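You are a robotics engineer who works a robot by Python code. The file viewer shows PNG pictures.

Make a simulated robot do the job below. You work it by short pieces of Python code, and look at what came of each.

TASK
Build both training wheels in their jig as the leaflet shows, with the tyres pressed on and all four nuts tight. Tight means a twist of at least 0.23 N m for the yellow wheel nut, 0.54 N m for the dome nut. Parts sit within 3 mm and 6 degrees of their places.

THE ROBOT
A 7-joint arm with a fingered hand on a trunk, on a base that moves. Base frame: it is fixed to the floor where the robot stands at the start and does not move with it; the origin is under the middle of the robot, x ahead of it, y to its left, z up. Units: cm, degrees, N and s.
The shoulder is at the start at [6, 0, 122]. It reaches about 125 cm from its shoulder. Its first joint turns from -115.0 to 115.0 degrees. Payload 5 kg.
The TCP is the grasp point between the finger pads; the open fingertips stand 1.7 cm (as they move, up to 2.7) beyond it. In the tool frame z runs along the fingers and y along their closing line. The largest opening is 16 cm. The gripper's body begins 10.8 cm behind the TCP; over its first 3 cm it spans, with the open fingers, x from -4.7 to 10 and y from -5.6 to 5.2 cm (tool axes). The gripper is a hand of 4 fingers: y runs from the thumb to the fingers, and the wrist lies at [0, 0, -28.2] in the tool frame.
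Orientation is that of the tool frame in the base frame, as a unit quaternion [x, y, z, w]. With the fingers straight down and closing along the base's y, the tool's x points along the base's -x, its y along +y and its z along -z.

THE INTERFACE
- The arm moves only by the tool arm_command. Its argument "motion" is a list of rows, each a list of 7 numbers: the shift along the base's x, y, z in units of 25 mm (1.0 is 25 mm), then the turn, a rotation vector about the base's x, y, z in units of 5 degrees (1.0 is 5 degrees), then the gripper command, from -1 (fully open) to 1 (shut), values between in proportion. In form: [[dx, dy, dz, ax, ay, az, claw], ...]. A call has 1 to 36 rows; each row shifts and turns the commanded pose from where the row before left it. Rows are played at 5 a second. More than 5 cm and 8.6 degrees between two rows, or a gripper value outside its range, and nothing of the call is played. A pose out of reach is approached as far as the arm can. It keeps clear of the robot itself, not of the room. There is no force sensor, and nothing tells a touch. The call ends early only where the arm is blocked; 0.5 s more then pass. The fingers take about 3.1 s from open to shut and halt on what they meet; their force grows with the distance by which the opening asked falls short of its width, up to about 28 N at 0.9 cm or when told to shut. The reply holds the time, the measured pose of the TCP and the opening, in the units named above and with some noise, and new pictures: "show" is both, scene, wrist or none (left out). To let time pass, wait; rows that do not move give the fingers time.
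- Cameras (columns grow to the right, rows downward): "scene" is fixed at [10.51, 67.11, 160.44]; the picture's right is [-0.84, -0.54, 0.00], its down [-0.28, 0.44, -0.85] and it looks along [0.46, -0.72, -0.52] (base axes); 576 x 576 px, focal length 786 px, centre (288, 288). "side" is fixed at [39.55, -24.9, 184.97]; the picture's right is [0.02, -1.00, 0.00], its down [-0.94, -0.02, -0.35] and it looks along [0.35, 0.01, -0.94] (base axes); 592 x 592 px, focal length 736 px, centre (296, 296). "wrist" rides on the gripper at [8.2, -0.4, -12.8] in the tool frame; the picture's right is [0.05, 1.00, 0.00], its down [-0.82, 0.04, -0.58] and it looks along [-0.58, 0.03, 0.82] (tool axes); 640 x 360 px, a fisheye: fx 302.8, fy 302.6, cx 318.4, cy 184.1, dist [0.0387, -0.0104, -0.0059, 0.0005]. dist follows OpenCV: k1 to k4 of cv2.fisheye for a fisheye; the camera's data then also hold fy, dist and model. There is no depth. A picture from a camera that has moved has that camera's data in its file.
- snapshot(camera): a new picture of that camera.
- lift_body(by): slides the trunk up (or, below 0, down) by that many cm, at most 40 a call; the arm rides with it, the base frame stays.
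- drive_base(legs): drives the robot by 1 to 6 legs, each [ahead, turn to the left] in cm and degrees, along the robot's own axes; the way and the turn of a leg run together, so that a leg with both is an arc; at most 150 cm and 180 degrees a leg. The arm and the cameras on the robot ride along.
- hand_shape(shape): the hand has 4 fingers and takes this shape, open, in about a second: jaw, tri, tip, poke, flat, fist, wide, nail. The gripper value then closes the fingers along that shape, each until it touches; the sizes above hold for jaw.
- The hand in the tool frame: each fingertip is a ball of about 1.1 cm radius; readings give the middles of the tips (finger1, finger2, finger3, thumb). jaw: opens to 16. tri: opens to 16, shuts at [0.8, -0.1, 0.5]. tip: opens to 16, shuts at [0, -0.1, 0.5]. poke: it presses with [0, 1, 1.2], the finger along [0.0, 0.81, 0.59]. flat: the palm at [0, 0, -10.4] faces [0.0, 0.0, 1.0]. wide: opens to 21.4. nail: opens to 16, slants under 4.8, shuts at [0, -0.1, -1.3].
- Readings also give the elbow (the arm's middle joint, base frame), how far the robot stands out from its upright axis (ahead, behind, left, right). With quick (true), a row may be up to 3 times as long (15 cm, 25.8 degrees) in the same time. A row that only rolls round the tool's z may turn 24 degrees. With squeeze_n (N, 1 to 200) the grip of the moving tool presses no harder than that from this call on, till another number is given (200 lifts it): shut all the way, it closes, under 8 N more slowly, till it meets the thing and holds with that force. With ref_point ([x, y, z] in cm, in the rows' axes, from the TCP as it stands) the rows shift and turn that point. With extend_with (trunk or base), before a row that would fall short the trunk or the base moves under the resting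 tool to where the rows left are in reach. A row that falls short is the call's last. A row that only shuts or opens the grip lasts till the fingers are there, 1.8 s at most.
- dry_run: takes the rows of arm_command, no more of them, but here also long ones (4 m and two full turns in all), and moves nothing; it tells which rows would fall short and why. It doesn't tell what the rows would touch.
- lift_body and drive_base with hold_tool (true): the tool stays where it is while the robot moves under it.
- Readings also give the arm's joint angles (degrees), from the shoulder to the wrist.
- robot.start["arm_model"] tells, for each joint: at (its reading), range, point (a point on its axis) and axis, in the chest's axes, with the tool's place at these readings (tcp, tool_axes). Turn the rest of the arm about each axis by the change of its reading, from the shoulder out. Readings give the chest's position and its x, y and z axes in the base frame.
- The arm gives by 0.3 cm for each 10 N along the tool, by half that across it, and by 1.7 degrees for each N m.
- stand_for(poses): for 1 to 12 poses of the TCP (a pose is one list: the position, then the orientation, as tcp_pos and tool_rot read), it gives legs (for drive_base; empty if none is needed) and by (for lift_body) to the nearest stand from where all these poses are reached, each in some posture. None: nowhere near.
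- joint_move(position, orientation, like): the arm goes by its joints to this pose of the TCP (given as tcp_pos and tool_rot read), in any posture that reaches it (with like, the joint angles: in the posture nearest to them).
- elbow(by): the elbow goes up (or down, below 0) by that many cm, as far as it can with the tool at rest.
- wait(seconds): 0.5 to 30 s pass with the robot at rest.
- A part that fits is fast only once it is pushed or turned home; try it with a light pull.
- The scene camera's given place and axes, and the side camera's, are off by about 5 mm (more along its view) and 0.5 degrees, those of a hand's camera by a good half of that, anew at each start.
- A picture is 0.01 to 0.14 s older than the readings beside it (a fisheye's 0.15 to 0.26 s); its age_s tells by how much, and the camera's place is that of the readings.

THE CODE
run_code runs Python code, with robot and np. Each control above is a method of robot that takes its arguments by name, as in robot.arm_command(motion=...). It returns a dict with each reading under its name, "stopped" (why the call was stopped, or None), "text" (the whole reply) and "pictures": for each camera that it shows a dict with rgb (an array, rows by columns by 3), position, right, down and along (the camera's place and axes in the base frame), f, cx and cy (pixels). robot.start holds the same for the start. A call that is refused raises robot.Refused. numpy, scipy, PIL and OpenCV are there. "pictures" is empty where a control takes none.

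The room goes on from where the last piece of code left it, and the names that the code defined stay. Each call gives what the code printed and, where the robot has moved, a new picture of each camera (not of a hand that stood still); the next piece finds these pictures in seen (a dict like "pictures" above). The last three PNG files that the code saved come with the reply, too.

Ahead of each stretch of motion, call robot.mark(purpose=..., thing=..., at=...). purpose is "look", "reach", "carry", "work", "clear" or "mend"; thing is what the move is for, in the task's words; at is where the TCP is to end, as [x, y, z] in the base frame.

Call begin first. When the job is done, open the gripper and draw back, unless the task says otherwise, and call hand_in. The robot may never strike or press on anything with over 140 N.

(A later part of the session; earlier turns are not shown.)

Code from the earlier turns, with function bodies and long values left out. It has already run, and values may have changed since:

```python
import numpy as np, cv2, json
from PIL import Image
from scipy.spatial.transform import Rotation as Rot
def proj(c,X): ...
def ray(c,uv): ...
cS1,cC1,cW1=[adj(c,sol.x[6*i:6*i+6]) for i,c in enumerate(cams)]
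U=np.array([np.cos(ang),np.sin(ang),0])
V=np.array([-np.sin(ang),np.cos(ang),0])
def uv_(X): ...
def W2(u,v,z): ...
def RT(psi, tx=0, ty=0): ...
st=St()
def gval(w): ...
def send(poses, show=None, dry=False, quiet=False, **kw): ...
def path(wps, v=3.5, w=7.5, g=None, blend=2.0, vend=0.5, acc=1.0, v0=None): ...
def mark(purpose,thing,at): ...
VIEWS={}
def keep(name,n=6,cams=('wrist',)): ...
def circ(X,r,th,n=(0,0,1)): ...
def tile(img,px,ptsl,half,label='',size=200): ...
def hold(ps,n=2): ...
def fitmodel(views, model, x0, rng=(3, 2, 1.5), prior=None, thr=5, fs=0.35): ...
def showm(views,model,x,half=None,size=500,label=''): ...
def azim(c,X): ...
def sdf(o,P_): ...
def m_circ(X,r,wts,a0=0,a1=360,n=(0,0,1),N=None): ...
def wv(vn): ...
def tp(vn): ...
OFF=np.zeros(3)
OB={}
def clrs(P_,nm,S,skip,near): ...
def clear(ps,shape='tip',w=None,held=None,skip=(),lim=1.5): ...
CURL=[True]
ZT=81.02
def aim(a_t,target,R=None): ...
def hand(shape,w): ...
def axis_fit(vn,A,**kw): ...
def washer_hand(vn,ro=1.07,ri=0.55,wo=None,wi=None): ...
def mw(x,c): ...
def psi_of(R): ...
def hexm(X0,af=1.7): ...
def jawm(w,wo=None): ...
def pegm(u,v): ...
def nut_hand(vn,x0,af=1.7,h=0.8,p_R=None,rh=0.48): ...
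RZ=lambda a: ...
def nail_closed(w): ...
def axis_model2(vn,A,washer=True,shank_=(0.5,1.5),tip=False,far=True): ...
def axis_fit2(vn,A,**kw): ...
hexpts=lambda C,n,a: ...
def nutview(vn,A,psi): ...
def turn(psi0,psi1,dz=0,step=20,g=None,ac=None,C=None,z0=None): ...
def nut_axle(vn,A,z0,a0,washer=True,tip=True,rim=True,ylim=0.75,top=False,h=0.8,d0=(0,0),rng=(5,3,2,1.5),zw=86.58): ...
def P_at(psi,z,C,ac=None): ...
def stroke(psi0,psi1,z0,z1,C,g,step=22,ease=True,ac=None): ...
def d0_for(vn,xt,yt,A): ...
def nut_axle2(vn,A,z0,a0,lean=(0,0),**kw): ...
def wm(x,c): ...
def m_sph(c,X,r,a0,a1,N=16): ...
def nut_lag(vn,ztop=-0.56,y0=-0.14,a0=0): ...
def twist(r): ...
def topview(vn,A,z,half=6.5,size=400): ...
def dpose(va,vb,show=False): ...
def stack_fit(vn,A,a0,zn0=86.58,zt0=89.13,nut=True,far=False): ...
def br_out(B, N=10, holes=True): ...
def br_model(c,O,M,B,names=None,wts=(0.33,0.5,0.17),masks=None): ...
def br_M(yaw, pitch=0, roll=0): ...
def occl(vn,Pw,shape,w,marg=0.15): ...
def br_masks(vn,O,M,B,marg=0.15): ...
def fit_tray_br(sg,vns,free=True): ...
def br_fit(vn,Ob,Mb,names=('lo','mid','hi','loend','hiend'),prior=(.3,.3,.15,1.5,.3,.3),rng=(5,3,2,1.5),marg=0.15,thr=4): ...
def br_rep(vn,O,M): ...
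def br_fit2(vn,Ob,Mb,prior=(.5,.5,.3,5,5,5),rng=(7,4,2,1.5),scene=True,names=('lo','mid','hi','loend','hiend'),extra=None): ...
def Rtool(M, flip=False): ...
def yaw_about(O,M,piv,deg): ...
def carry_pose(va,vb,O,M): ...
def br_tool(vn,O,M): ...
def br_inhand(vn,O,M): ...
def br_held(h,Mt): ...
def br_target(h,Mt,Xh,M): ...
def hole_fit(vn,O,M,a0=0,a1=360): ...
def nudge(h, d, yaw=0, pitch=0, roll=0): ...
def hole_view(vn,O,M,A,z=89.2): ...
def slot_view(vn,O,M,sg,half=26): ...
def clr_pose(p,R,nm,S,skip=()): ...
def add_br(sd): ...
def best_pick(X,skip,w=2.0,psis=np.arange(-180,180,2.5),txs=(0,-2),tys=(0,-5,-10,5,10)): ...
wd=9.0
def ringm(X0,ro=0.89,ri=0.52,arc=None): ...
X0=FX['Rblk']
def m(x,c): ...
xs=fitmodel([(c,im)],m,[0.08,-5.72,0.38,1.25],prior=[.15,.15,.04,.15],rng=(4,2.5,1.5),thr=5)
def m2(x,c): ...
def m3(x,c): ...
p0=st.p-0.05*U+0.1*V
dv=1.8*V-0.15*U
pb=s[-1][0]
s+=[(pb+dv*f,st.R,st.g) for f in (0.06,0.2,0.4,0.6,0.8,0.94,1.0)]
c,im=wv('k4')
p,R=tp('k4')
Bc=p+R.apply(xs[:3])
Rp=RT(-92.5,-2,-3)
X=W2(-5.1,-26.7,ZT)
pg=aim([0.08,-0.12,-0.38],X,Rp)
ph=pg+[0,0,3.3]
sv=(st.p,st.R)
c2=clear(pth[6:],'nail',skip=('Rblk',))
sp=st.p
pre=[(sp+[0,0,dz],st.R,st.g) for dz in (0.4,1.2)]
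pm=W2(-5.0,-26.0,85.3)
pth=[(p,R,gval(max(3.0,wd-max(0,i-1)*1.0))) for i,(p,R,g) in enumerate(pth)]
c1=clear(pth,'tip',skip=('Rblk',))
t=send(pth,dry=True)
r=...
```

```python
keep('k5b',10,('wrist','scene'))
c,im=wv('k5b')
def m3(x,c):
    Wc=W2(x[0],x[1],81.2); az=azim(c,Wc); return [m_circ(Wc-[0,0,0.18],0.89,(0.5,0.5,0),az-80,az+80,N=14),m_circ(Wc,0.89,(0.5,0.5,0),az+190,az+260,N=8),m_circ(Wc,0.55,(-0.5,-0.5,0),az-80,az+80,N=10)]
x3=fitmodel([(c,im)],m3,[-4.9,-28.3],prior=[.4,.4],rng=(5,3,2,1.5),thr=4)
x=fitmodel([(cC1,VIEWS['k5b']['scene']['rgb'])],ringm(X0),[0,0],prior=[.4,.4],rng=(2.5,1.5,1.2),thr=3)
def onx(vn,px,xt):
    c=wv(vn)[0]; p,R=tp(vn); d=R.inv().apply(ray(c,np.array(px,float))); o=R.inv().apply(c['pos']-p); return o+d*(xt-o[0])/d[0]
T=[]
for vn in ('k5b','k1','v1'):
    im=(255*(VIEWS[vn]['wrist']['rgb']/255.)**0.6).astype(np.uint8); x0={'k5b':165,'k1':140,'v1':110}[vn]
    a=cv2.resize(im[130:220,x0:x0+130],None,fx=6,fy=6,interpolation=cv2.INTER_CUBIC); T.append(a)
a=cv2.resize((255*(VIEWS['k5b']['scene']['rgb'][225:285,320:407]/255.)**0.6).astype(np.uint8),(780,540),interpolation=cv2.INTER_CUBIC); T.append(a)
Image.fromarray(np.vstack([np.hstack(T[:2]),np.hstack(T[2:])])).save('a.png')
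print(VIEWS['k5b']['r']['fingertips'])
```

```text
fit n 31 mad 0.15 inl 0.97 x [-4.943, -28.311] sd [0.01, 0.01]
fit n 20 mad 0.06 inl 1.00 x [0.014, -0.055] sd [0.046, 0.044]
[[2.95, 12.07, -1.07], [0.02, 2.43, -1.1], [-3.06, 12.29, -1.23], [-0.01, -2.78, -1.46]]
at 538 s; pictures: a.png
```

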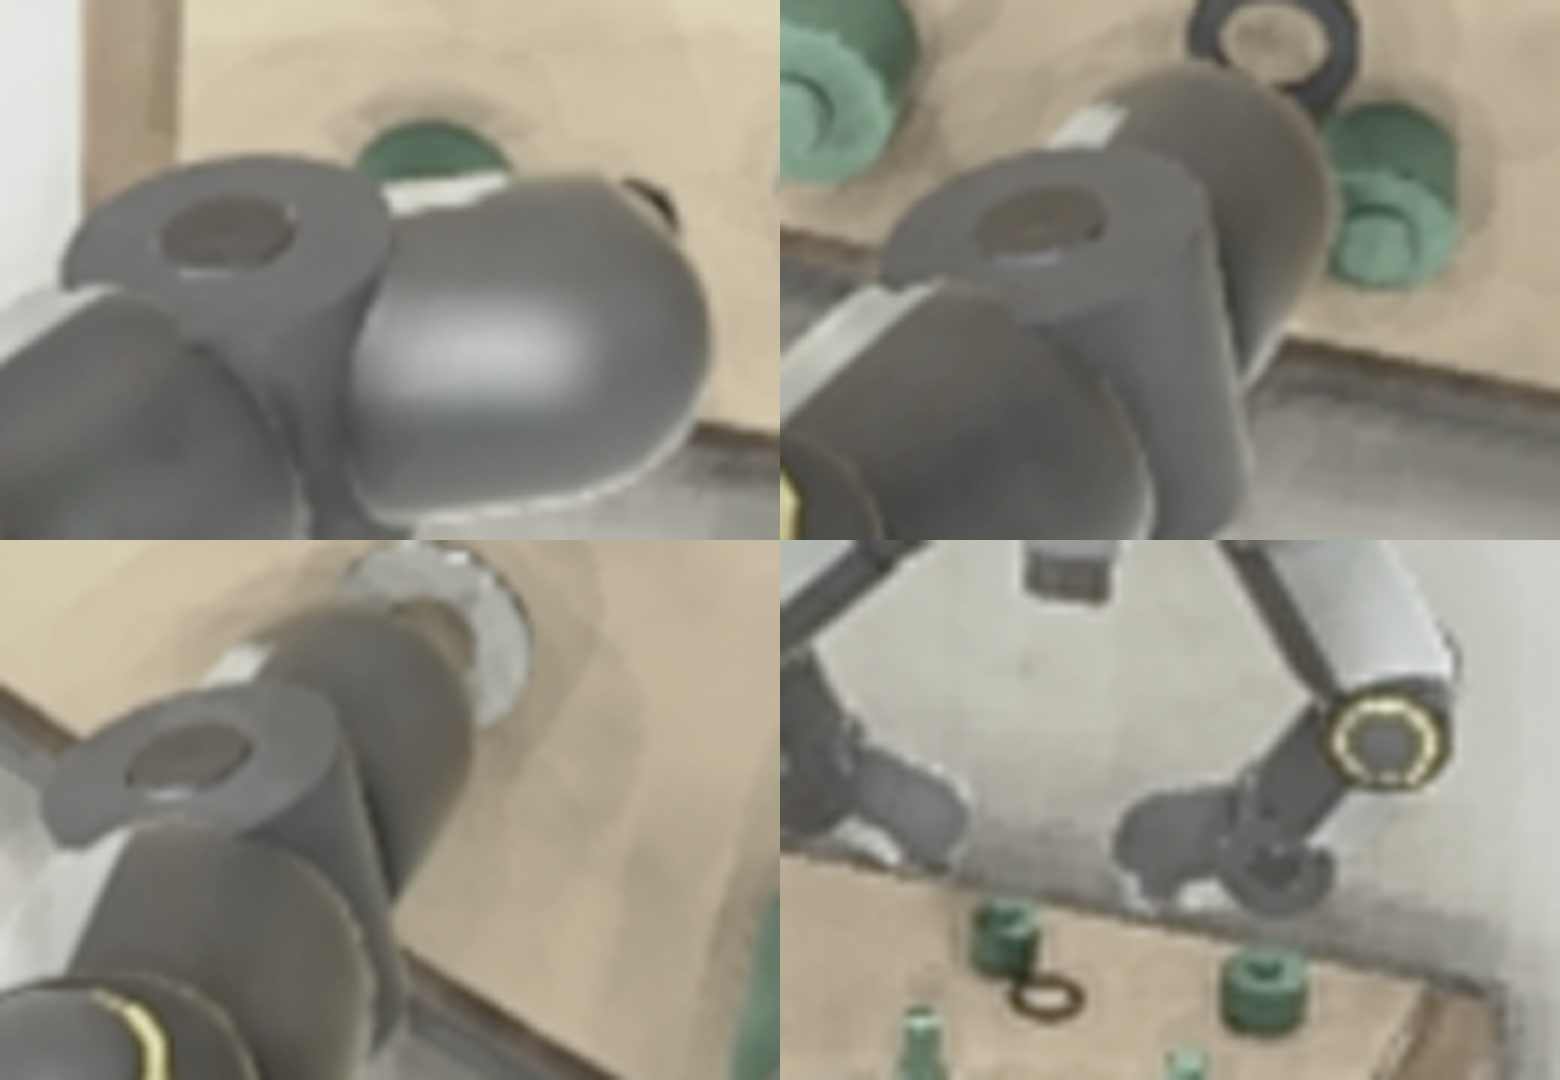

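```python
for xt in (0.3,0.5,0.7,0.9): print(xt,[np.round(onx('k5b',px,xt+0.07),2).tolist() for px in ((268.5,159.7),(274.5,160.5),(278,166))])
dip={'k5b':(165+228/6-0.4,130+232/6-0.4),'k1':(140+(1040-780)/6-0.4,130+225/6-0.4),'v1':(110+190/6-0.4,130+(760-540)/6-0.4)}
for vn in dip:
    b=np.array(VIEWS[vn]['r']['fingertips'][3])
    for xt in (1.3,1.45,1.6):
        J=onx(vn,dip[vn],xt); d=b-J; print(vn,xt,np.round(J,2),'ball',b,'len %.2f angle below horiz %.1f'%(np.hypot(d[1],d[2]),np.degrees(np.arctan2(d[2],d[1]))))
p,R=tp('k5b')
for nm_,px in (('thumb nail',(320+(1135-780)/8.97-0.45,225+(885-540)/9-0.45)),('thumb nail low',(320+(1150-780)/8.97-0.45,225+(908-540)/9-0.45)),('thumb front',(320+(1113-780)/8.97-0.45,225+(848-540)/9-0.45))):
    d=R.inv().apply(ray(cC1,np.array(px))); o=R.inv().apply(cC1['pos']-p); print(nm_,[np.round(o+d*(xt-o[0])/d[0],2).tolist() for xt in (0,0.6)])
```

```text
0.3 [[0.37, -2.56, 0.67], [0.37, -2.23, 0.61], [0.37, -1.99, 0.09]]
0.5 [[0.57, -2.5, 0.34], [0.57, -2.19, 0.28], [0.57, -1.95, -0.23]]
0.7 [[0.77, -2.45, 0.0], [0.77, -2.14, -0.05], [0.77, -1.91, -0.55]]
0.9 [[0.97, -2.4, -0.33], [0.97, -2.1, -0.38], [0.97, -1.88, -0.87]]
k5b 1.3 [ 1.3  -5.22 -1.82] ball [-0.01 -2.78 -1.46] len 2.46 angle below horiz 8.3
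k5b 1.45 [ 1.45 -5.12 -2.05] ball [-0.01 -2.78 -1.46] len 2.41 angle below horiz 14.1
k5b 1.6 [ 1.6  -5.02 -2.28] ball [-0.01 -2.78 -1.46] len 2.38 angle below horiz 20.1
k1 1.3 [ 1.3  -6.21 -1.77] ball [ 0.02 -5.69  0.34] len 2.18 angle below horiz 76.2
k1 1.45 [ 1.45 -6.09 -2.  ] ball [ 0.02 -5.69  0.34] len 2.38 angle below horiz 80.4
k1 1.6 [ 1.6  -5.97 -2.24] ball [ 0.02 -5.69  0.34] len 2.59 angle below horiz 83.9
v1 1.3 [ 1.3  -8.44 -1.81] ball [-0.05 -8.22  0.38] len 2.20 angle below horiz 84.2
v1 1.45 [ 1.45 -8.28 -2.04] ball [-0.05 -8.22  0.38] len 2.42 angle below horiz 88.7
v1 1.6 [ 1.6  -8.11 -2.27] ball [-0.05 -8.22  0.38] len 2.66 angle below horiz 92.4
thumb nail [[0.0, -2.02, -0.3], [0.6, -2.04, -0.71]]
thumb nail low [[0.0, -2.4, 0.24], [0.6, -2.42, -0.18]]
thumb front [[0.0, -1.45, -1.16], [0.6, -1.47, -1.57]]
at 538 s; pictures: none, as the robot has not moved
```

```python
p,R=tp('k4'); Bc=p+R.apply(xs[:3])
im=VIEWS['k4']['scene']['rgb']
def m(x,c): 
    a=m_sph(c,Bc+x[0]*c['R'][:,0]+x[1]*c['R'][:,1],1.28,85,215,N=12); return [a[:3]+((0.6,0.3,0),)]
x=fitmodel([(cC1,im)],m,[0,0],prior=[.2,.2],rng=(2.5,1.5),thr=4); B2=Bc+x[0]*cC1['R'][:,0]+x[1]*cC1['R'][:,1]
px=np.array([315+440/12-0.46,240+496/12-0.46]); d=R.inv().apply(ray(cC1,px)); o=R.inv().apply(cC1['pos']-B2)
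for xt in (0,0.4,0.6,0.8):
    q=o+d*(xt-o[0])/d[0]; print('nail corner rel. ball (tool)',np.round(q,2),'depth below centre %.2f'%(-R.apply(q)[2]))
T=[]
for vn in ('k4','k2b'):
    im=(255*(VIEWS[vn]['scene']['rgb']/255.)**0.6).astype(np.uint8); p,R=tp(vn); Bc=p+R.apply(xs[:3])
    T.append(tile(im,proj(cC1,Bc),[proj(cC1,m_sph(cC1,Bc,1.28,0,360,N=30)[0])],17,vn,size=700))
Image.fromarray(np.hstack(T)).save('a.png')
```

```text
fit n 10 mad 0.02 inl 1.00 x [0.084, -0.138] sd [0.039, 0.041]
nail corner rel. ball (tool) [ 0.   -0.8   1.52] depth below centre 1.60
nail corner rel. ball (tool) [ 0.4  -0.74  1.2 ] depth below centre 1.34
nail corner rel. ball (tool) [ 0.6  -0.71  1.04] depth below centre 1.20
nail corner rel. ball (tool) [ 0.8  -0.68  0.88] depth below centre 1.07
at 538 s; pictures: a.png
```

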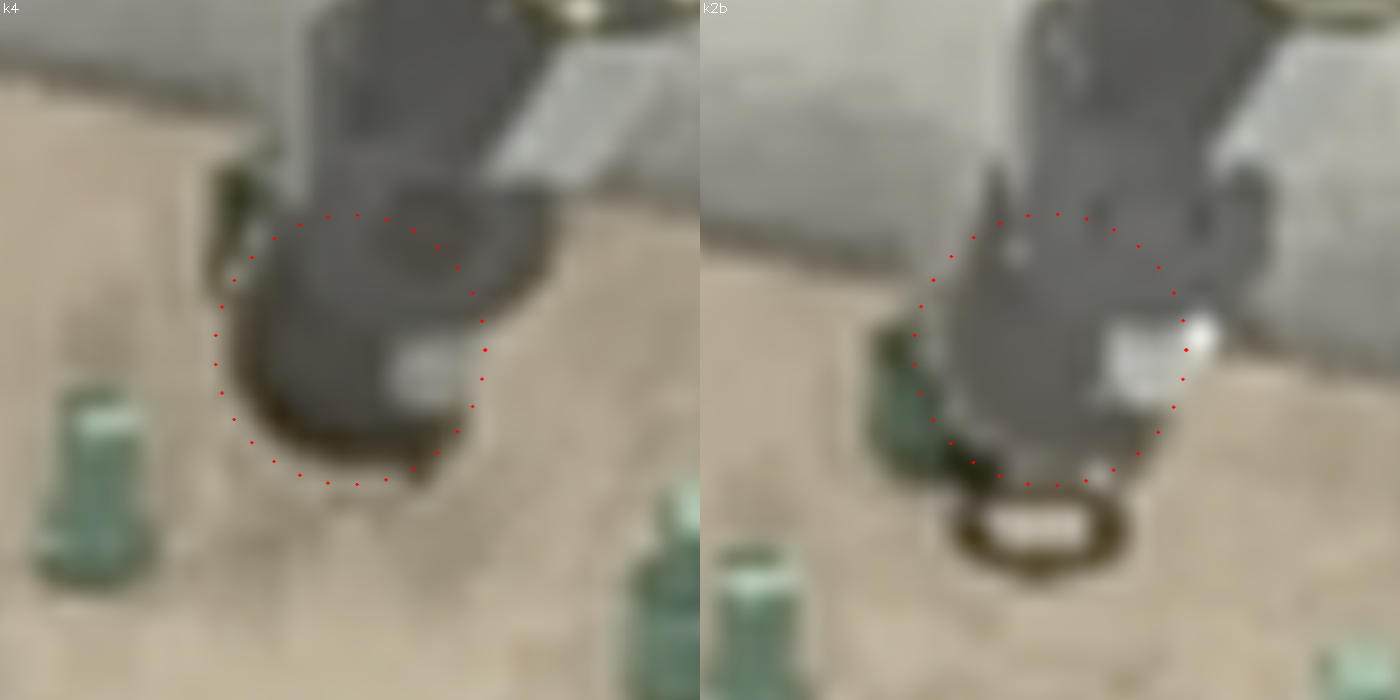

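```python
OB['pegDR']=('c',np.array([-3.44,-29.52,82.22]),0.8,0.0)
Xs=[W2(-5.0,-28.25,0),W2(-5.1,-27.3,0),W2(-5.2,-26.4,0)]
res=[]
for w in (12,14,16):
    nm,S=hand('tip',w); idx=[i for i,n in enumerate(nm) if n=='thumb']; ball=S[idx[-1]]
    keepi=[i for i,n in enumerate(nm) if not(n=='thumb' and np.linalg.norm(S[i,:3]-ball[:3])<1.3)]; S2=S[keepi]; nm2=[('thumb' if nm[i]=='thumb' else 'x_'+nm[i]) for i in keepi]
    cfg=[(psi,tx,ty) for psi in range(-100,-35,5) for tx in (-12,-15,-18,-22) for ty in (0,-3,3)]
    Rs=[RT(*c_) for c_ in cfg]; b=np.full(len(cfg),9.); who=[None]*len(cfg)
    for X in Xs:
        Xc=X+[0,0,81.1+ball[3]]
        P_=np.array([uv_(Xc+R.apply(S2[:,:3]-ball[:3])) for R in Rs]); b1,w1=clrs(P_,nm2,S2,('Rblk','pegDR','pegDpinR'),[n for n in OB if sdf(OB[n],uv_(Xc)[None])[0]<30])
        who=[a if x<y else c_ for a,c_,x,y in zip(w1,who,b1,b)]; b=np.minimum(b,b1)
    res+=[(w,cfg[i],round(float(b[i]),2),who[i]) for i in range(len(cfg))]
for w in (12,14,16):
  for tx in (-12,-15,-18,-22):
    print(w,tx,sorted([a[1:] for a in res if a[0]==w and a[1][1]==tx],key=lambda a:-min(a[1],1.0)+0.05*abs(a[0][2])+0.004*abs(a[0][0]+90))[:3])
```

```text
Traceback (most recent call last):
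  File "code265", line 11, in <module>
    P_=np.array([uv_(Xc+R.apply(S2[:,:3]-ball[:3])) for R in Rs]); b1,w1=clrs(P_,nm2,S2,('Rblk','pegDR','pegDpinR'),[n for n in OB if sdf(OB[n],uv_(Xc)[None])[0]<30])
                                                                                                                                      ~~~^^^^^^^^^^^^^^^^^^^^^
  File "code18", line 21, in sdf
    q=P_-B2(29.2,0,80.5); a=np.radians(30.3); s_=q[:,0]*np.sin(a)+q[:,2]*np.cos(a); n_=-q[:,0]*np.cos(a)+q[:,2]*np.sin(a)
         ~~^^^^^^^^^^^^^
TypeError: 'numpy.ndarray' object is not callable
at 538 s; pictures: none, as the robot has not moved
```

```python
import types
def names_of(co):
    s=set(co.co_names)
    for k in co.co_consts:
        if isinstance(k,types.CodeType): s|=names_of(k)
    return s
G_=globals(); dep={}
for n,f in list(G_.items()):
    if isinstance(f,types.FunctionType) and f.__globals__ is G_ and n not in('m','m2','m3','f','names_of'):
        for k in names_of(f.__code__):
            if k in G_ and not isinstance(G_[k],(types.FunctionType,types.ModuleType,type)): dep.setdefault(k,[]).append(n)
for k,v in dep.items(): print(k,type(G_[k]).__name__,v[:5])
```

```text
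robot Robot ['snap', 'send', 'mark']
T list ['camR', 'ray', 'isect', 'fk', 'toolpose']
O0 ndarray ['uv_', 'W2', 'ortho', 'vplane']
V ndarray ['uv_', 'W2', 'ortho', 'where', 'nudge']
U ndarray ['uv_', 'W2', 'ortho', 'circ', 'fitcirc']
AM dict ['fk']
BY float ['RT', 'br_M', 'br_rep']
st St ['brief', 'send', 'path', 'keep', 'grip']
p ndarray ['brief', 'send', 'path', 'keep', 'grip']
R Rotation ['brief', 'send', 'path', 'keep', 'grip']
LOG list ['send']
g float ['send', 'path', 'clear', 'lift', 'turn']
VIEWS dict ['keep', 'measure', 'BA', 'wv', 'tp']
CAMT ndarray ['toolpose']
RCT ndarray ['toolpose', 'wcam']
shape str ['edges', 'measure', 'clrs', 'dpose']
x ndarray ['fitcirc', 'BA', 'fitmodel', '_pnp', 'dpose']
HE ndarray ['wcam', 'BA']
FE dict ['measure']
FX dict ['measure', 'BA', 'sock_model', '_pnp']
OBS dict ['measure', 'BA', 'pnp', '_pnp']
cC dict ['BA']
r_ dict ['BA', '_pnp', 'axis_fit', 'axis_fit2']
PV dict ['BA', 'BA2']
cS1 dict ['BA']
cC1 dict ['BA', 'nutview', 'br_fit2']
cS dict ['BA']
DK tuple ['bolt_tray', 'bolt_hand', 'sock_model', 'tyrem', 'tyre_hand']
GY tuple ['bolt_tray']
OFF ndarray ['cyl']
B2 ndarray ['cyl', 'box', 'sdf']
OB dict ['cyl', 'box', 'clear', 'clr1', 'search']
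BR tuple ['sock_model', 'brm', 'tyrem', 'tyre_hand']
GT tuple ['cupm']
sg int ['y']
V0 float ['y']
ZT float ['mm', 'mapsearch', 'pegm']
BIAS ndarray ['aim', 'br_target']
GR tuple ['wheelm']
CURL list ['_hand3', 'nailmodel']
WD dict ['wheel_hand', 'wheel_thru', 'axis_model', 'axis_model2', 'nut_axle']
TD dict ['tyre_hand']
AX tuple ['tyre_state']
NP ndarray ['mapsearch']
X0 ndarray ['mw']
atop ndarray ['nutview']
abot ndarray ['nutview']
nn ndarray ['nutview']
Cc ndarray ['turn']
a_c ndarray ['turn']
a_j ndarray ['P_at']
AR ndarray ['wm']
nail bool ['mb']
ft ndarray ['mb']
keys list ['fit_tray_br']
BS dict ['fit_tray_br', 'br_fit', 'br_fit2', 'br_held', 'slot_view']
GL ndarray ['br_fit', 'br_rep', 'br_fit2']
PN ndarray ['br_tool']
at 538 s; pictures: none, as the robot has not moved
```

```python
print(OFF)
def B2(u,v,z): return np.array([u,v,z],float)+OFF
res=[]
for w in (12,14,16):
    nm,S=hand('tip',w); idx=[i for i,n in enumerate(nm) if n=='thumb']; ball=S[idx[-1]]
    keepi=[i for i,n in enumerate(nm) if not(n=='thumb' and np.linalg.norm(S[i,:3]-ball[:3])<1.3)]; S2=S[keepi]; nm2=[('thumb' if nm[i]=='thumb' else 'x_'+nm[i]) for i in keepi]
    cfg=[(psi,tx,ty) for psi in range(-100,-35,5) for tx in (-12,-15,-18,-22) for ty in (0,-3,3)]
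    Rs=[RT(*c_) for c_ in cfg]; b=np.full(len(cfg),9.); who=[None]*len(cfg)
    for X in Xs:
        Xc=X+[0,0,81.1+ball[3]]
        P_=np.array([uv_(Xc+R.apply(S2[:,:3]-ball[:3])) for R in Rs]); b1,w1=clrs(P_,nm2,S2,('Rblk','pegDR','pegDpinR'),[n for n in OB if sdf(OB[n],uv_(Xc)[None])[0]<30])
        who=[a if x<y else c_ for a,c_,x,y in zip(w1,who,b1,b)]; b=np.minimum(b,b1)
    res+=[(w,cfg[i],round(float(b[i]),2),who[i]) for i in range(len(cfg))]
for w in (12,14,16):
  for tx in (-12,-15,-18,-22):
    print(w,tx,sorted([a[1:] for a in res if a[0]==w and a[1][1]==tx],key=lambda a:-min(a[1],1.0)+0.05*abs(a[0][2])+0.004*abs(a[0][0]+90))[:3])
```

```text
[0. 0. 0.]
12 -12 [((-60, -12, -3), 1.14, ('wall', 'x_back')), ((-55, -12, -3), 1.2, ('wall', 'x_wrist')), ((-50, -12, -3), 0.97, ('asmR', 'x_idle'))]
12 -15 [((-65, -15, -3), 0.49, ('wall', 'x_back')), ((-60, -15, -3), 0.41, ('wall', 'x_wrist')), ((-70, -15, -3), 0.29, ('wall', 'x_back'))]
12 -18 [((-70, -18, -3), 0.0, ('wall', 'x_back')), ((-75, -18, -3), -0.1, ('wall', 'x_back')), ((-80, -18, -3), -0.16, ('wall', 'x_back'))]
12 -22 [((-85, -22, -3), -0.3, ('wall', 'x_back')), ((-80, -22, -3), -0.36, ('wall', 'x_back')), ((-90, -22, -3), -0.41, ('brPostR', 'x_f2'))]
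14 -12 [((-65, -12, -3), 1.27, ('wall', 'x_back')), ((-60, -12, -3), 1.44, ('brLoPinR', 'x_f2')), ((-55, -12, -3), 1.57, ('brLoPinR', 'x_f2'))]
14 -15 [((-65, -15, -3), 0.91, ('wall', 'x_back')), ((-60, -15, -3), 0.9, ('wall', 'x_wrist')), ((-55, -15, -3), 0.87, ('wall', 'x_wrist'))]
14 -18 [((-70, -18, -3), 0.34, ('wall', 'x_back')), ((-65, -18, -3), 0.26, ('wall', 'x_wrist')), ((-75, -18, -3), 0.16, ('wall', 'x_back'))]
14 -22 [((-95, -22, -3), -0.13, ('wall', 'x_back')), ((-90, -22, -3), -0.18, ('wall', 'x_back')), ((-75, -22, -3), -0.13, ('wall', 'x_back'))]
16 -12 [((-55, -12, 0), 1.05, ('wall', 'x_wrist')), ((-70, -12, -3), 1.27, ('wall', 'x_back')), ((-65, -12, -3), 1.6, ('pegCR', 'thumb'))]
16 -15 [((-70, -15, -3), 0.98, ('wall', 'x_back')), ((-65, -15, -3), 1.33, ('wall', 'x_back')), ((-60, -15, -3), 1.4, ('wall', 'x_wrist'))]
16 -18 [((-70, -18, -3), 0.68, ('wall', 'x_back')), ((-65, -18, -3), 0.68, ('wall', 'x_wrist')), ((-60, -18, -3), 0.61, ('wall', 'x_wrist'))]
16 -22 [((-75, -22, -3), 0.12, ('wall', 'x_back')), ((-80, -22, -3), -0.0, ('wall', 'x_back')), ((-70, -22, -3), 0.01, ('wall', 'x_wrist'))]
at 538 s; pictures: none, as the robot has not moved
```

```python
Rd=RT(-65,-15,-3); wd=16.0; tb=np.array([0.08,-9.38,0.42])
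B0=W2(-5.02,-28.22,82.25); pd=B0-Rd.apply(tb); ph=pd+[0,0,1.3]; print(uv_(pd))
n=13; R0=st.R; rv=(Rd*R0.inv()).as_rotvec(); pth=[]
for i in range(1,n+1):
    f=i/n; e=f*f*(3-2*f); w=3+13*f; R=Rot.from_rotvec(rv*e)*R0
    pth.append((st.p+(ph-st.p)*e+[0,0,1.6*np.sin(np.pi*f)],R,gval(w)))
c1=clear(pth,'tip',skip=('Rblk',)); print(c1[:6])
sv=(st.p,st.R); st.p,st.R=ph,Rd; print(clear([(pd,Rd,-1),(pd+1.9*V-0.2*U,Rd,-1)],'tip')[:8]); st.p,st.R=sv
t=send(pth,dry=True); print(t)
if c1[0][0][0]>0.3 and t.startswith('every'):
    mark('mend','right black spring washer',pd)
    r=send(hold(pth,4),show='wrist'); keep('k6',8,('wrist','scene')); print(r['fingertips'])
    c,im=wv('k6'); p,R=tp('k6')
    def m(x,c):
        a=m_sph(c,p+R.apply(x[:3]),1.28,-120,30,N=24); return [a[:3]+((0.6,0.3,0),)]
    xs=fitmodel([(c,im)],m,[0.07,r['fingertips'][3][1]-0.12,0.42],prior=[.1,.15,.04],rng=(4,2.5,1.5),thr=5); T=showm([(c,im)],m,xs,half=35,size=700)
    def m3(x,c):
        Wc=W2(x[0],x[1],81.2); az=azim(c,Wc); return [m_circ(Wc-[0,0,0.18],0.89,(0.5,0.5,0),az-70,az+70,N=14)]
    x3=fitmodel([(c,im)],m3,[-4.9,-28.3],prior=[.2,.2],rng=(4,2.5,1.5),thr=4); Bc=p+R.apply(xs); print('ball',uv_(Bc),'offset',uv_(Bc)[:2]-x3)
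    T+=showm([(c,im)],m3,x3,half=35,size=700); Image.fromarray(np.hstack(T)).save('a.png')
```

```text
[  3.06 -24.37  85.08]
[((0.47, 'thumb', 12), 'pegDpinR'), ((0.5, 'thumb', 12), 'pegDR'), ((1.06, 'idle', 0), 'brPostR')]
[((-0.16, 'thumb', 1), 'Rblk'), ((-0.11, 'thumb', 0), 'pegDR'), ((0.25, 'thumb', 0), 'pegDpinR'), ((0.72, 'thumb', 1), 'trayR'), ((1.19, 'thumb', 1), 'spegR'), ((1.27, 'thumb', 1), 'spegpinR'), ((1.35, 'thumb', 1), 'table')]
every row is in reach
fingertips at the last pose, as now bent (base frame): [[86.2, -38.8, 90.3], [80.4, -46.6, 88.1], [89.8, -43.5, 91.0], [76.2, -49.6, 87.0]]
t 541.9 stop None bench [  3.21 -24.51  86.44] err [ 0.17 -0.11  0.05] rerr [-0.03  0.02  0.14] w 14.05 q [54.4, 49.8, 24.3, 107.1, -14.1, 19.3, -62.3] elbow [-28.91 -16.61 151.17]
[[2.95, 12.28, -1.38], [0.01, 8.33, 0.64], [-3.06, 12.29, -1.23], [-0.06, -8.45, 0.46]]
fit n 14 mad 0.39 inl 0.64 x [0.025, -8.608, 0.413] sd [0.031, 0.037, 0.054]
fit n 14 mad 0.03 inl 1.00 x [-4.679, -28.252] sd [0.013, 0.01]
ball [ -4.17 -28.09  83.82] offset [0.51 0.16]
at 542 s; pictures: scene, wrist, side, a.png
```

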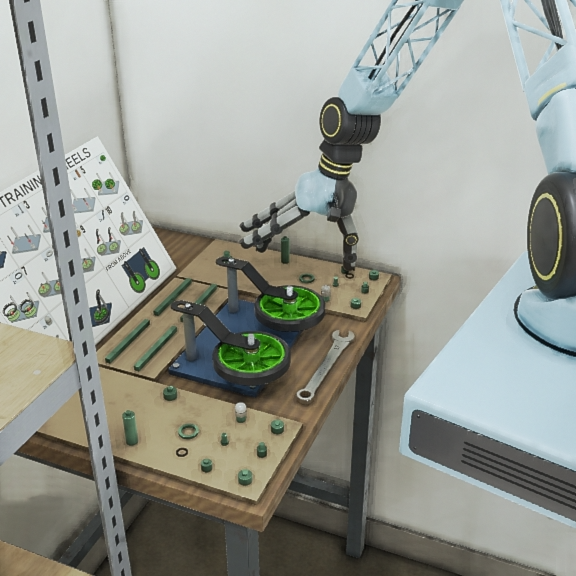

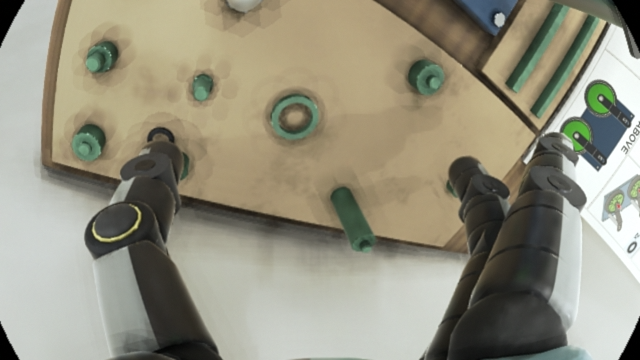

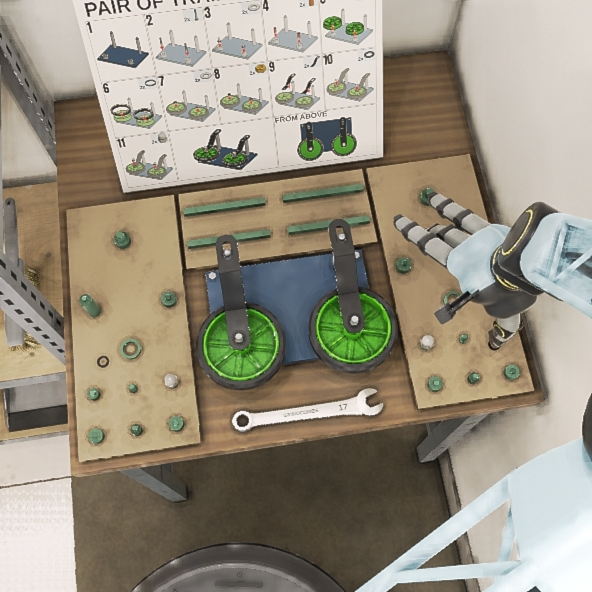

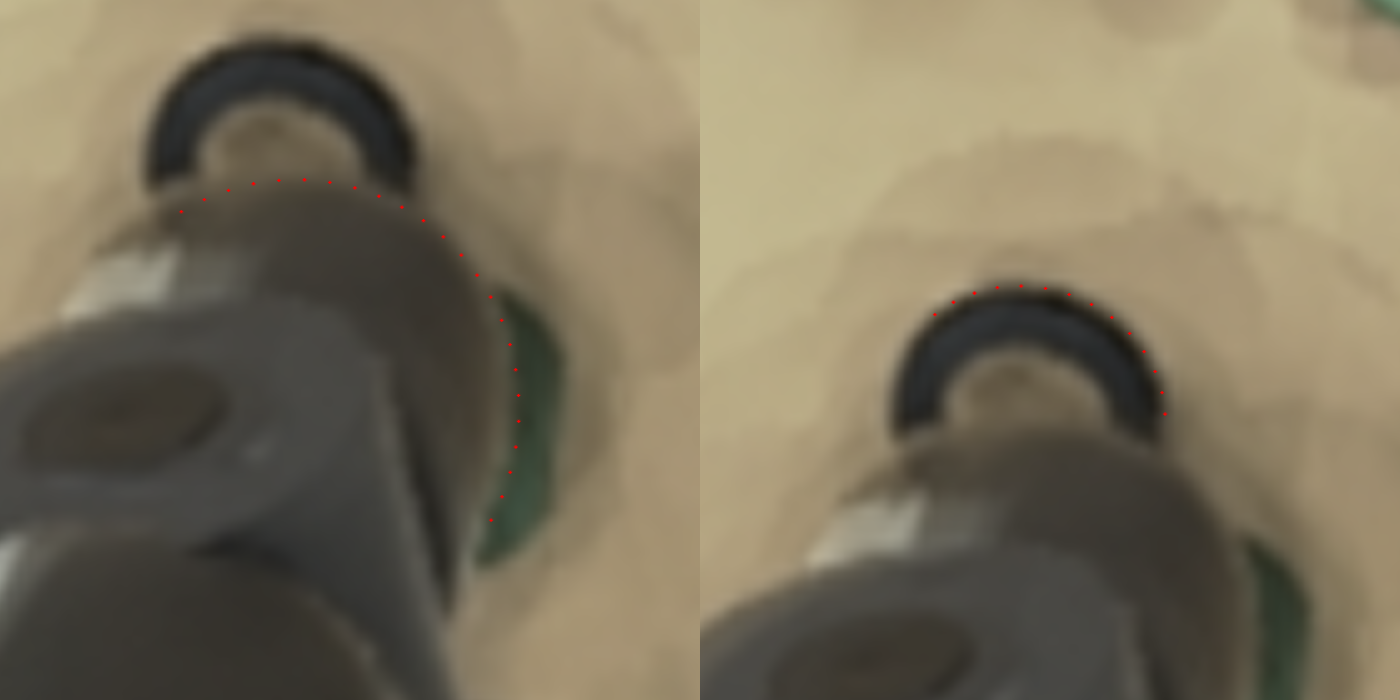

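```python
r=robot.snapshot(camera='wrist'); print(r['text']); st.last=r; keep('k7',8,('wrist','scene'))
def ball_wash(vn,show=True):
    global xs
    c,im=wv(vn); p,R=tp(vn); f=VIEWS[vn]['r']['fingertips']
    def m(x,c):
        a=m_sph(c,p+R.apply(x[:3]),1.28,-110,30,N=24); return [a[:3]+((0.6,0.3,0),)]
    xs=fitmodel([(c,im)],m,[0.07,f[3][1]-0.12,0.42],prior=[.1,.15,.04],rng=(4,2.5,1.5),thr=5); T=showm([(c,im)],m,xs,half=35,size=700)
    def m3(x,c):
        Wc=W2(x[0],x[1],81.2); az=azim(c,Wc); return [m_circ(Wc-[0,0,0.18],0.89,(0.5,0.5,0),az-70,az+70,N=14)]
    x3=fitmodel([(c,im)],m3,[-4.8,-28.3],prior=[.2,.2],rng=(4,2.5,1.5),thr=4); Bc=p+R.apply(xs); print('ball',uv_(Bc),'offset',uv_(Bc)[:2]-x3)
    T+=showm([(c,im)],m3,x3,half=35,size=700); Image.fromarray(np.hstack(T)).save('a.png'); return uv_(Bc),x3
Bb,Wb=ball_wash('k7')
```

```text
taken
Traceback (most recent call last):
  File "code269", line 12, in <module>
    Bb,Wb=ball_wash('k7')
          ~~~~~~~~~^^^^^^
  File "code269", line 4, in ball_wash
    c,im=wv(vn); p,R=tp(vn); f=VIEWS[vn]['r']['fingertips']
                               ~~~~~~~~~~~~~~^^^^^^^^^^^^^^
KeyError: 'fingertips'
at 542 s; pictures: none, as the robot has not moved
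```

```python
print(r.keys(), r['pictures']['wrist'].keys())
VIEWS['k7']['r']=dict(VIEWS['k6']['r']); st.last=dict(VIEWS['k6']['r'])
Image.fromarray(np.vstack([VIEWS['k6']['wrist']['rgb'],VIEWS['k7']['wrist']['rgb']])).save('b.png')
Bb,Wb=ball_wash('k7')
```

```text
dict_keys(['stopped', 'text', 'taken', 'pictures']) dict_keys(['position', 'right', 'down', 'along', 'f', 'cx', 'cy', 'fy', 'dist', 'model', 'age_s', 'rgb'])
fit n 14 mad 0.37 inl 0.79 x [0.039, -8.625, 0.413] sd [0.033, 0.042, 0.053]
fit n 14 mad 0.04 inl 1.00 x [-4.679, -28.252] sd [0.013, 0.01]
ball [ -4.19 -28.08  83.81] offset [0.49 0.17]
at 542 s; pictures: b.png, a.png
```

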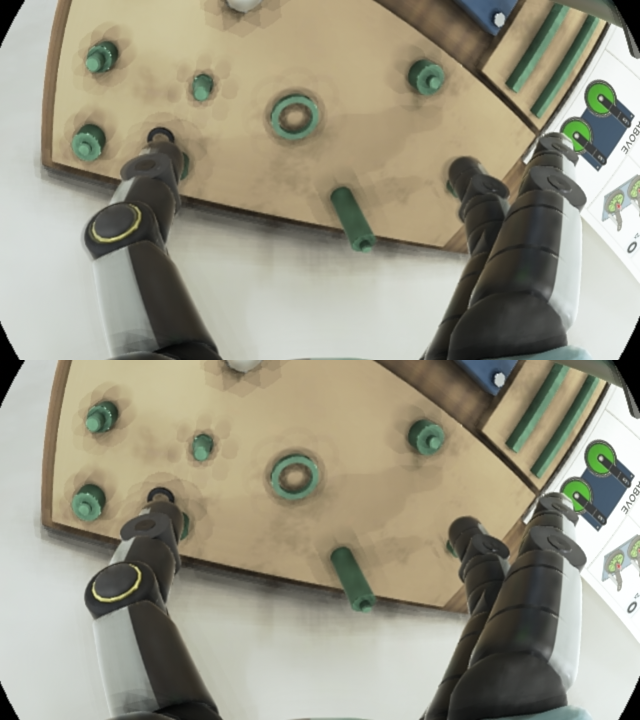

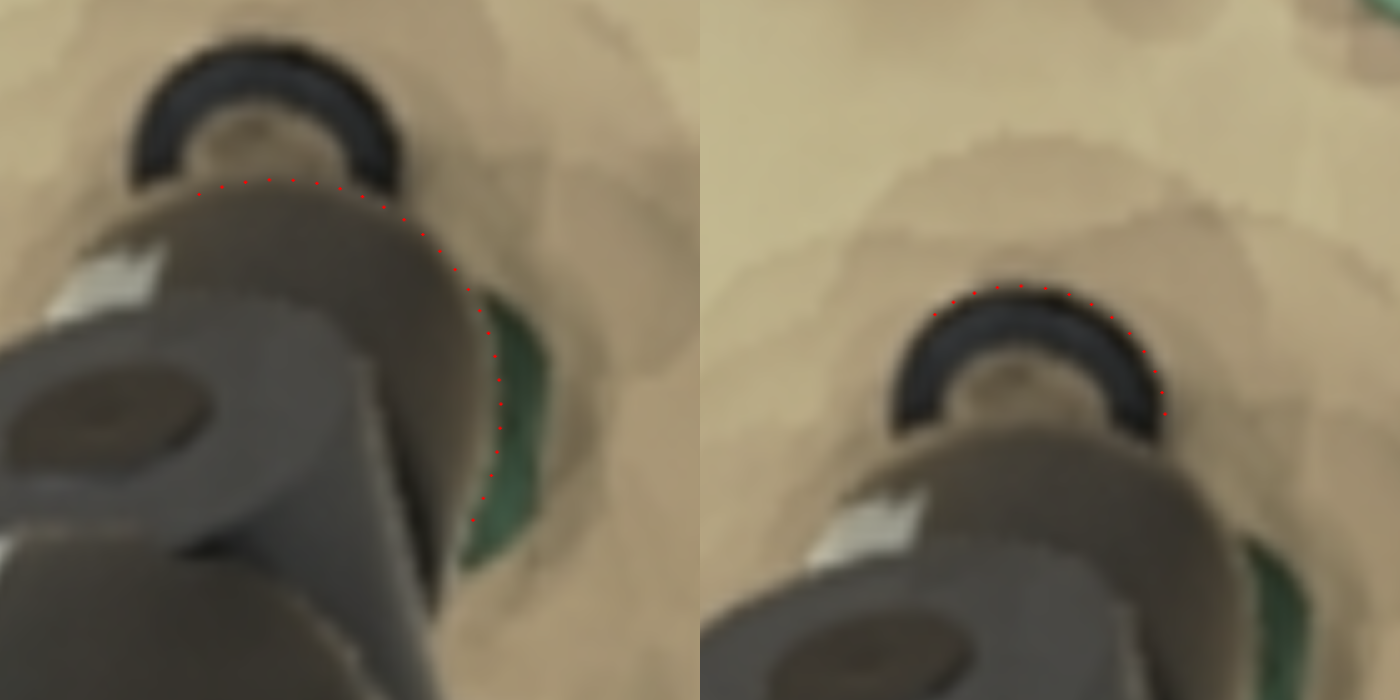

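```python
p1=st.p+[0,0,-0.25]
r=send([(p1,st.R,-1.0)]*5,show='wrist'); print(r['fingertips']); keep('k8',8,('wrist','scene')); Bb,Wb=ball_wash('k8')
```

```text
t 543.2 stop None bench [  3.06 -24.54  86.14] err [ 0.03 -0.17  0.  ] rerr [-0.15 -0.05  0.09] w 15.99 q [54.3, 50.0, 24.2, 107.0, -14.2, 19.1, -62.3] elbow [-29.23 -16.73 151.08]
[[2.95, 12.28, -1.38], [0.0, 9.07, 0.68], [-2.93, 12.31, -1.38], [-0.01, -9.26, 0.41]]
fit n 22 mad 0.36 inl 0.68 x [0.045, -9.479, 0.422] sd [0.032, 0.035, 0.052]
fit n 14 mad 0.16 inl 0.93 x [-4.828, -28.247] sd [0.015, 0.013]
ball [ -5.09 -28.48  83.28] offset [-0.26 -0.24]
at 543 s; pictures: scene, wrist, side, a.png
```

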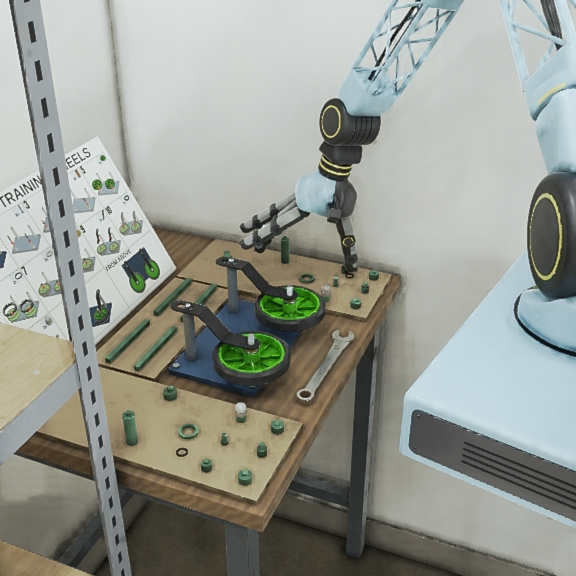

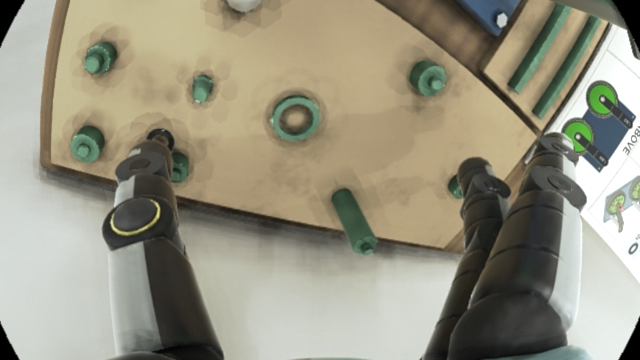

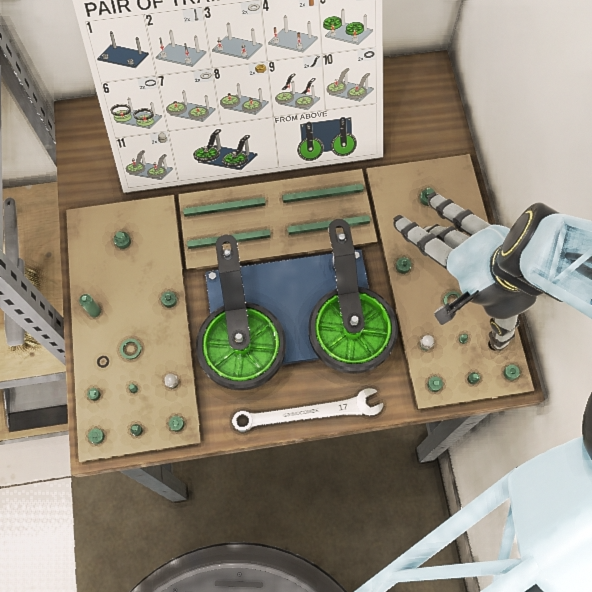

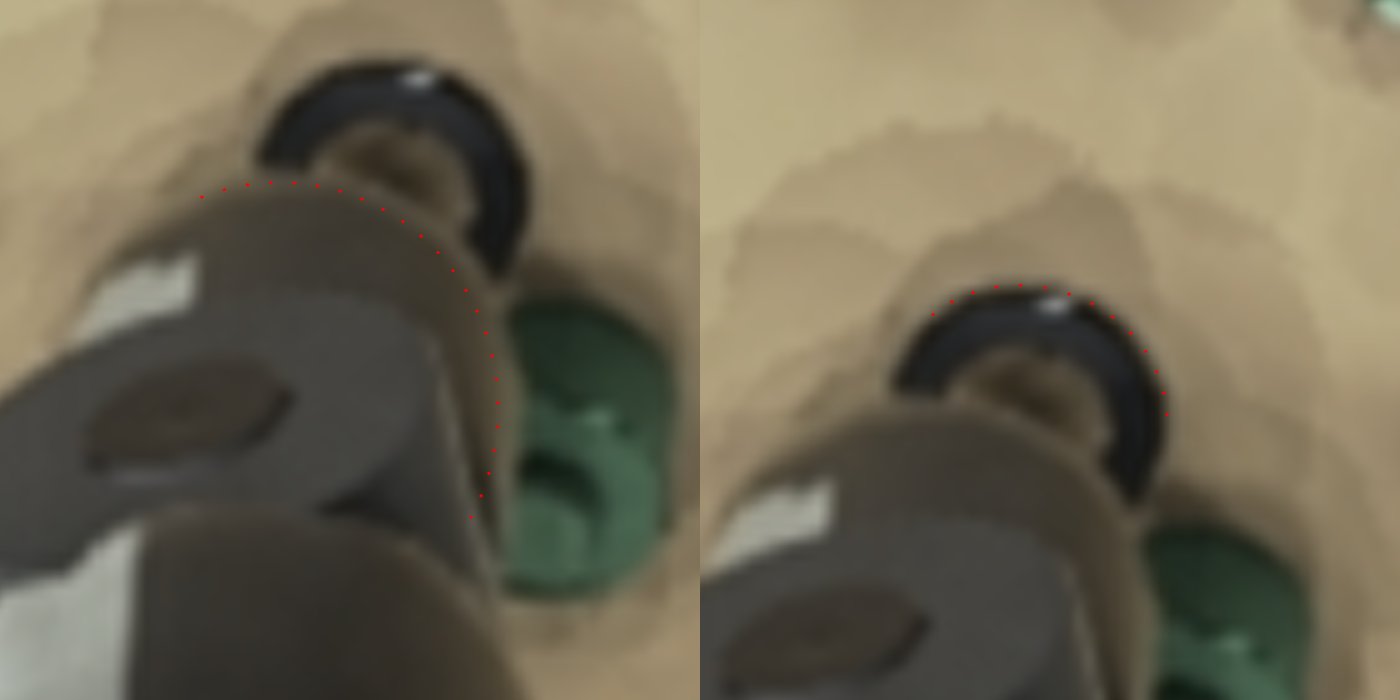

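```python
p0=st.p+0.06*U+0.33*V; dv=1.0*V-0.1*U
mark('work','right black spring washer',p0+[0,0,-1.1]+1.8*dv)
s=[(p0+[0,0,-dz],st.R,st.g) for dz in (0.15,0.55,0.92,1.1,1.1)]
pb=s[-1][0]; s+=[(pb+dv*f,st.R,st.g) for f in (0.1,0.35,0.65,0.9,1.0)]
r=send(hold(s,2),show='wrist'); keep('k9',10,('wrist','scene')); print(r['fingertips'])
c,im=wv('k9'); p,R=tp('k9'); Bc=p+R.apply([0.05,-9.4,0.42]); print(uv_(Bc))
g_=lambda a:(255*(a/255.)**0.6).astype(np.uint8); th=np.linspace(0,6.28,24)
Image.fromarray(np.hstack([tile(g_(im),proj(c,Bc),[proj(c,circ(W2(-4.85,-28.3,81.2),0.89,th))],35,'',size=700),tile(g_(VIEWS['k9']['scene']['rgb']),proj(cC1,Bc),[],17,'',size=700)])).save('a.png')
```

```text
t 545.7 stop None bench [  2.89 -23.06  85.05] err [-0.13 -0.03  0.02] rerr [-0.08  0.    0.12] w 15.99 q [53.0, 50.3, 23.3, 108.4, -14.3, 17.1, -61.4] elbow [-28.1  -16.46 150.97]
[[2.95, 12.28, -1.38], [0.0, 9.07, 0.68], [-2.91, 12.27, -1.34], [-0.01, -9.43, 0.43]]
[ -5.19 -26.96  82.23]
at 546 s; pictures: scene, wrist, side, a.png
```

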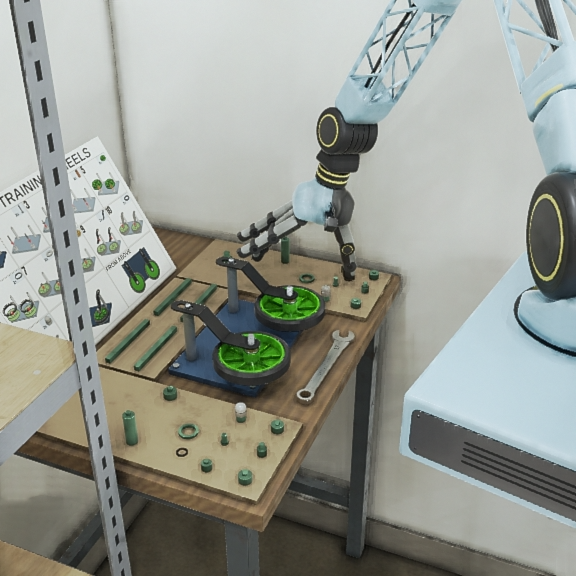

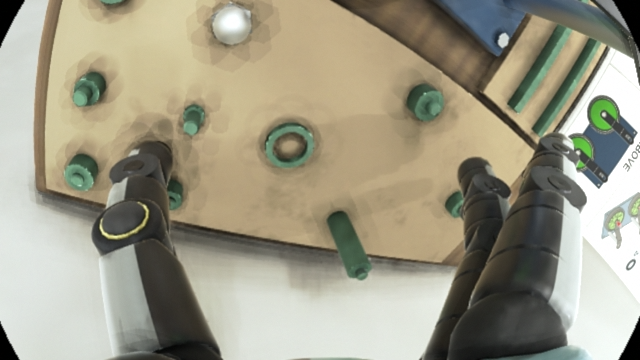

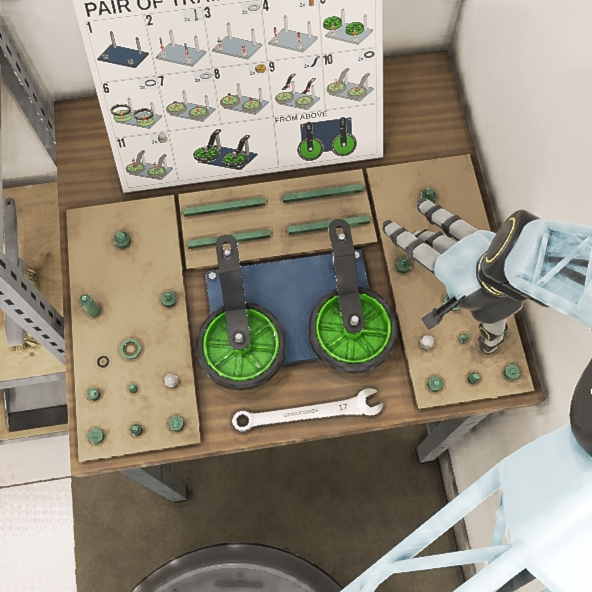

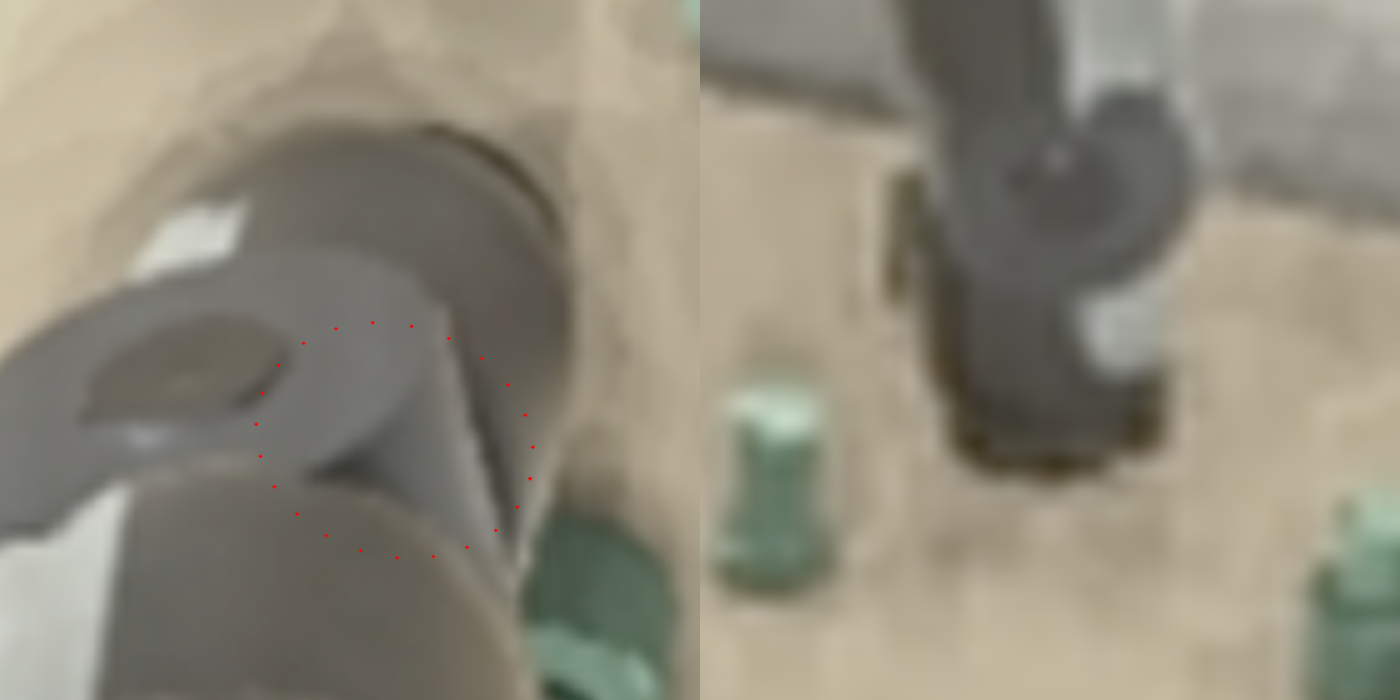

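```python
def m3(x,c):
    Wc=W2(x[0],x[1],81.2); az=azim(c,Wc); return [m_circ(Wc-[0,0,0.18],0.89,(0.5,0.5,0),az-35,az+25,N=10)]
x3=fitmodel([(c,im)],m3,[-5.1,-27.1],prior=[.15,.3],rng=(4,2.5,1.5),thr=4); t0=showm([(c,im)],m3,x3,half=35,size=500)[0]
dd=float(np.clip(-26.68-(x3[1]-0.08),0.1,0.8)); print('drag on',dd)
dv=dd*V-0.1*U; pb=st.p
s=[(pb+dv*f,st.R,st.g) for f in (0.35,0.8,1.0,1.0)]+[(pb+dv+[0,0,dz],st.R,st.g) for dz in (0.4,1.2)]
Rp=RT(-91,-2,-3); X=W2(-5.25,-26.7,ZT); pg=aim([0.08,-0.12,-0.38],X,Rp); ph=pg+[0,0,3.0]
n=15; p0=s[-1][0]; R0=st.R; rv=(Rp*R0.inv()).as_rotvec(); pth=[]
sm=lambda f:float(np.clip(f,0,1)**2*(3-2*np.clip(f,0,1)))
for i in range(1,n+1):
    f=i/n; w=max(1.9,16-1.0*i); e=sm(f*1.15); R=RT(-65-26*sm((f-0.45)/0.55),-15+13*sm(f),-3)
    q=p0+(ph-p0)*e; q[2]=p0[2]+(ph[2]-p0[2])*sm(f)+1.3*np.sin(np.pi*f); pth.append((q,R,gval(w)))
CURL[0]=False
sv=(st.p,st.R); st.p=p0; c1=clear(pth[:12],'tip',skip=('Rblk',)); st.p,st.R=pth[10][:2]; c2=clear(pth[11:],'nail',skip=('Rblk',)); st.p,st.R=sv; print(c1[:4],c2[:4]); CURL[0]=True
t=send(s+pth,dry=True); print(t)
if min(c_[0][0] for c_ in c1+c2)>0.3 and t.startswith('every'):
    r=send(s); mark('reach','right black spring washer',pg)
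    r=send(hold(pth,4),show='wrist'); keep('k10',8)
    Image.fromarray(cv2.resize(VIEWS['k10']['wrist']['rgb'][60:220,200:440],None,fx=5,fy=5,interpolation=cv2.INTER_CUBIC)).save('a.png')
Image.fromarray(t0).save('b.png')
```

```text
fit n 10 mad 0.06 inl 1.00 x [-4.964, -26.987] sd [0.033, 0.013]
drag on 0.3872344147162572
[((-0.6, 'idle', 11), 'brPostR'), ((1.09, 'back', 10), 'wall'), ((1.11, 'thumb', 11), 'pegCR'), ((1.16, 'thumb', 1), 'spegpinR')] [((-0.65, 'idle', 1), 'brPostR'), ((1.1, 'back', 0), 'wall')]
every row is in reach
fingertips at the last pose, as now bent (base frame): [[82.7, -46.7, 85.2], [80.1, -50.3, 83.2], [83.6, -52.6, 85.5], [61.8, -53.2, 82.9]]
at 546 s; pictures: scene, wrist, side, b.png
```

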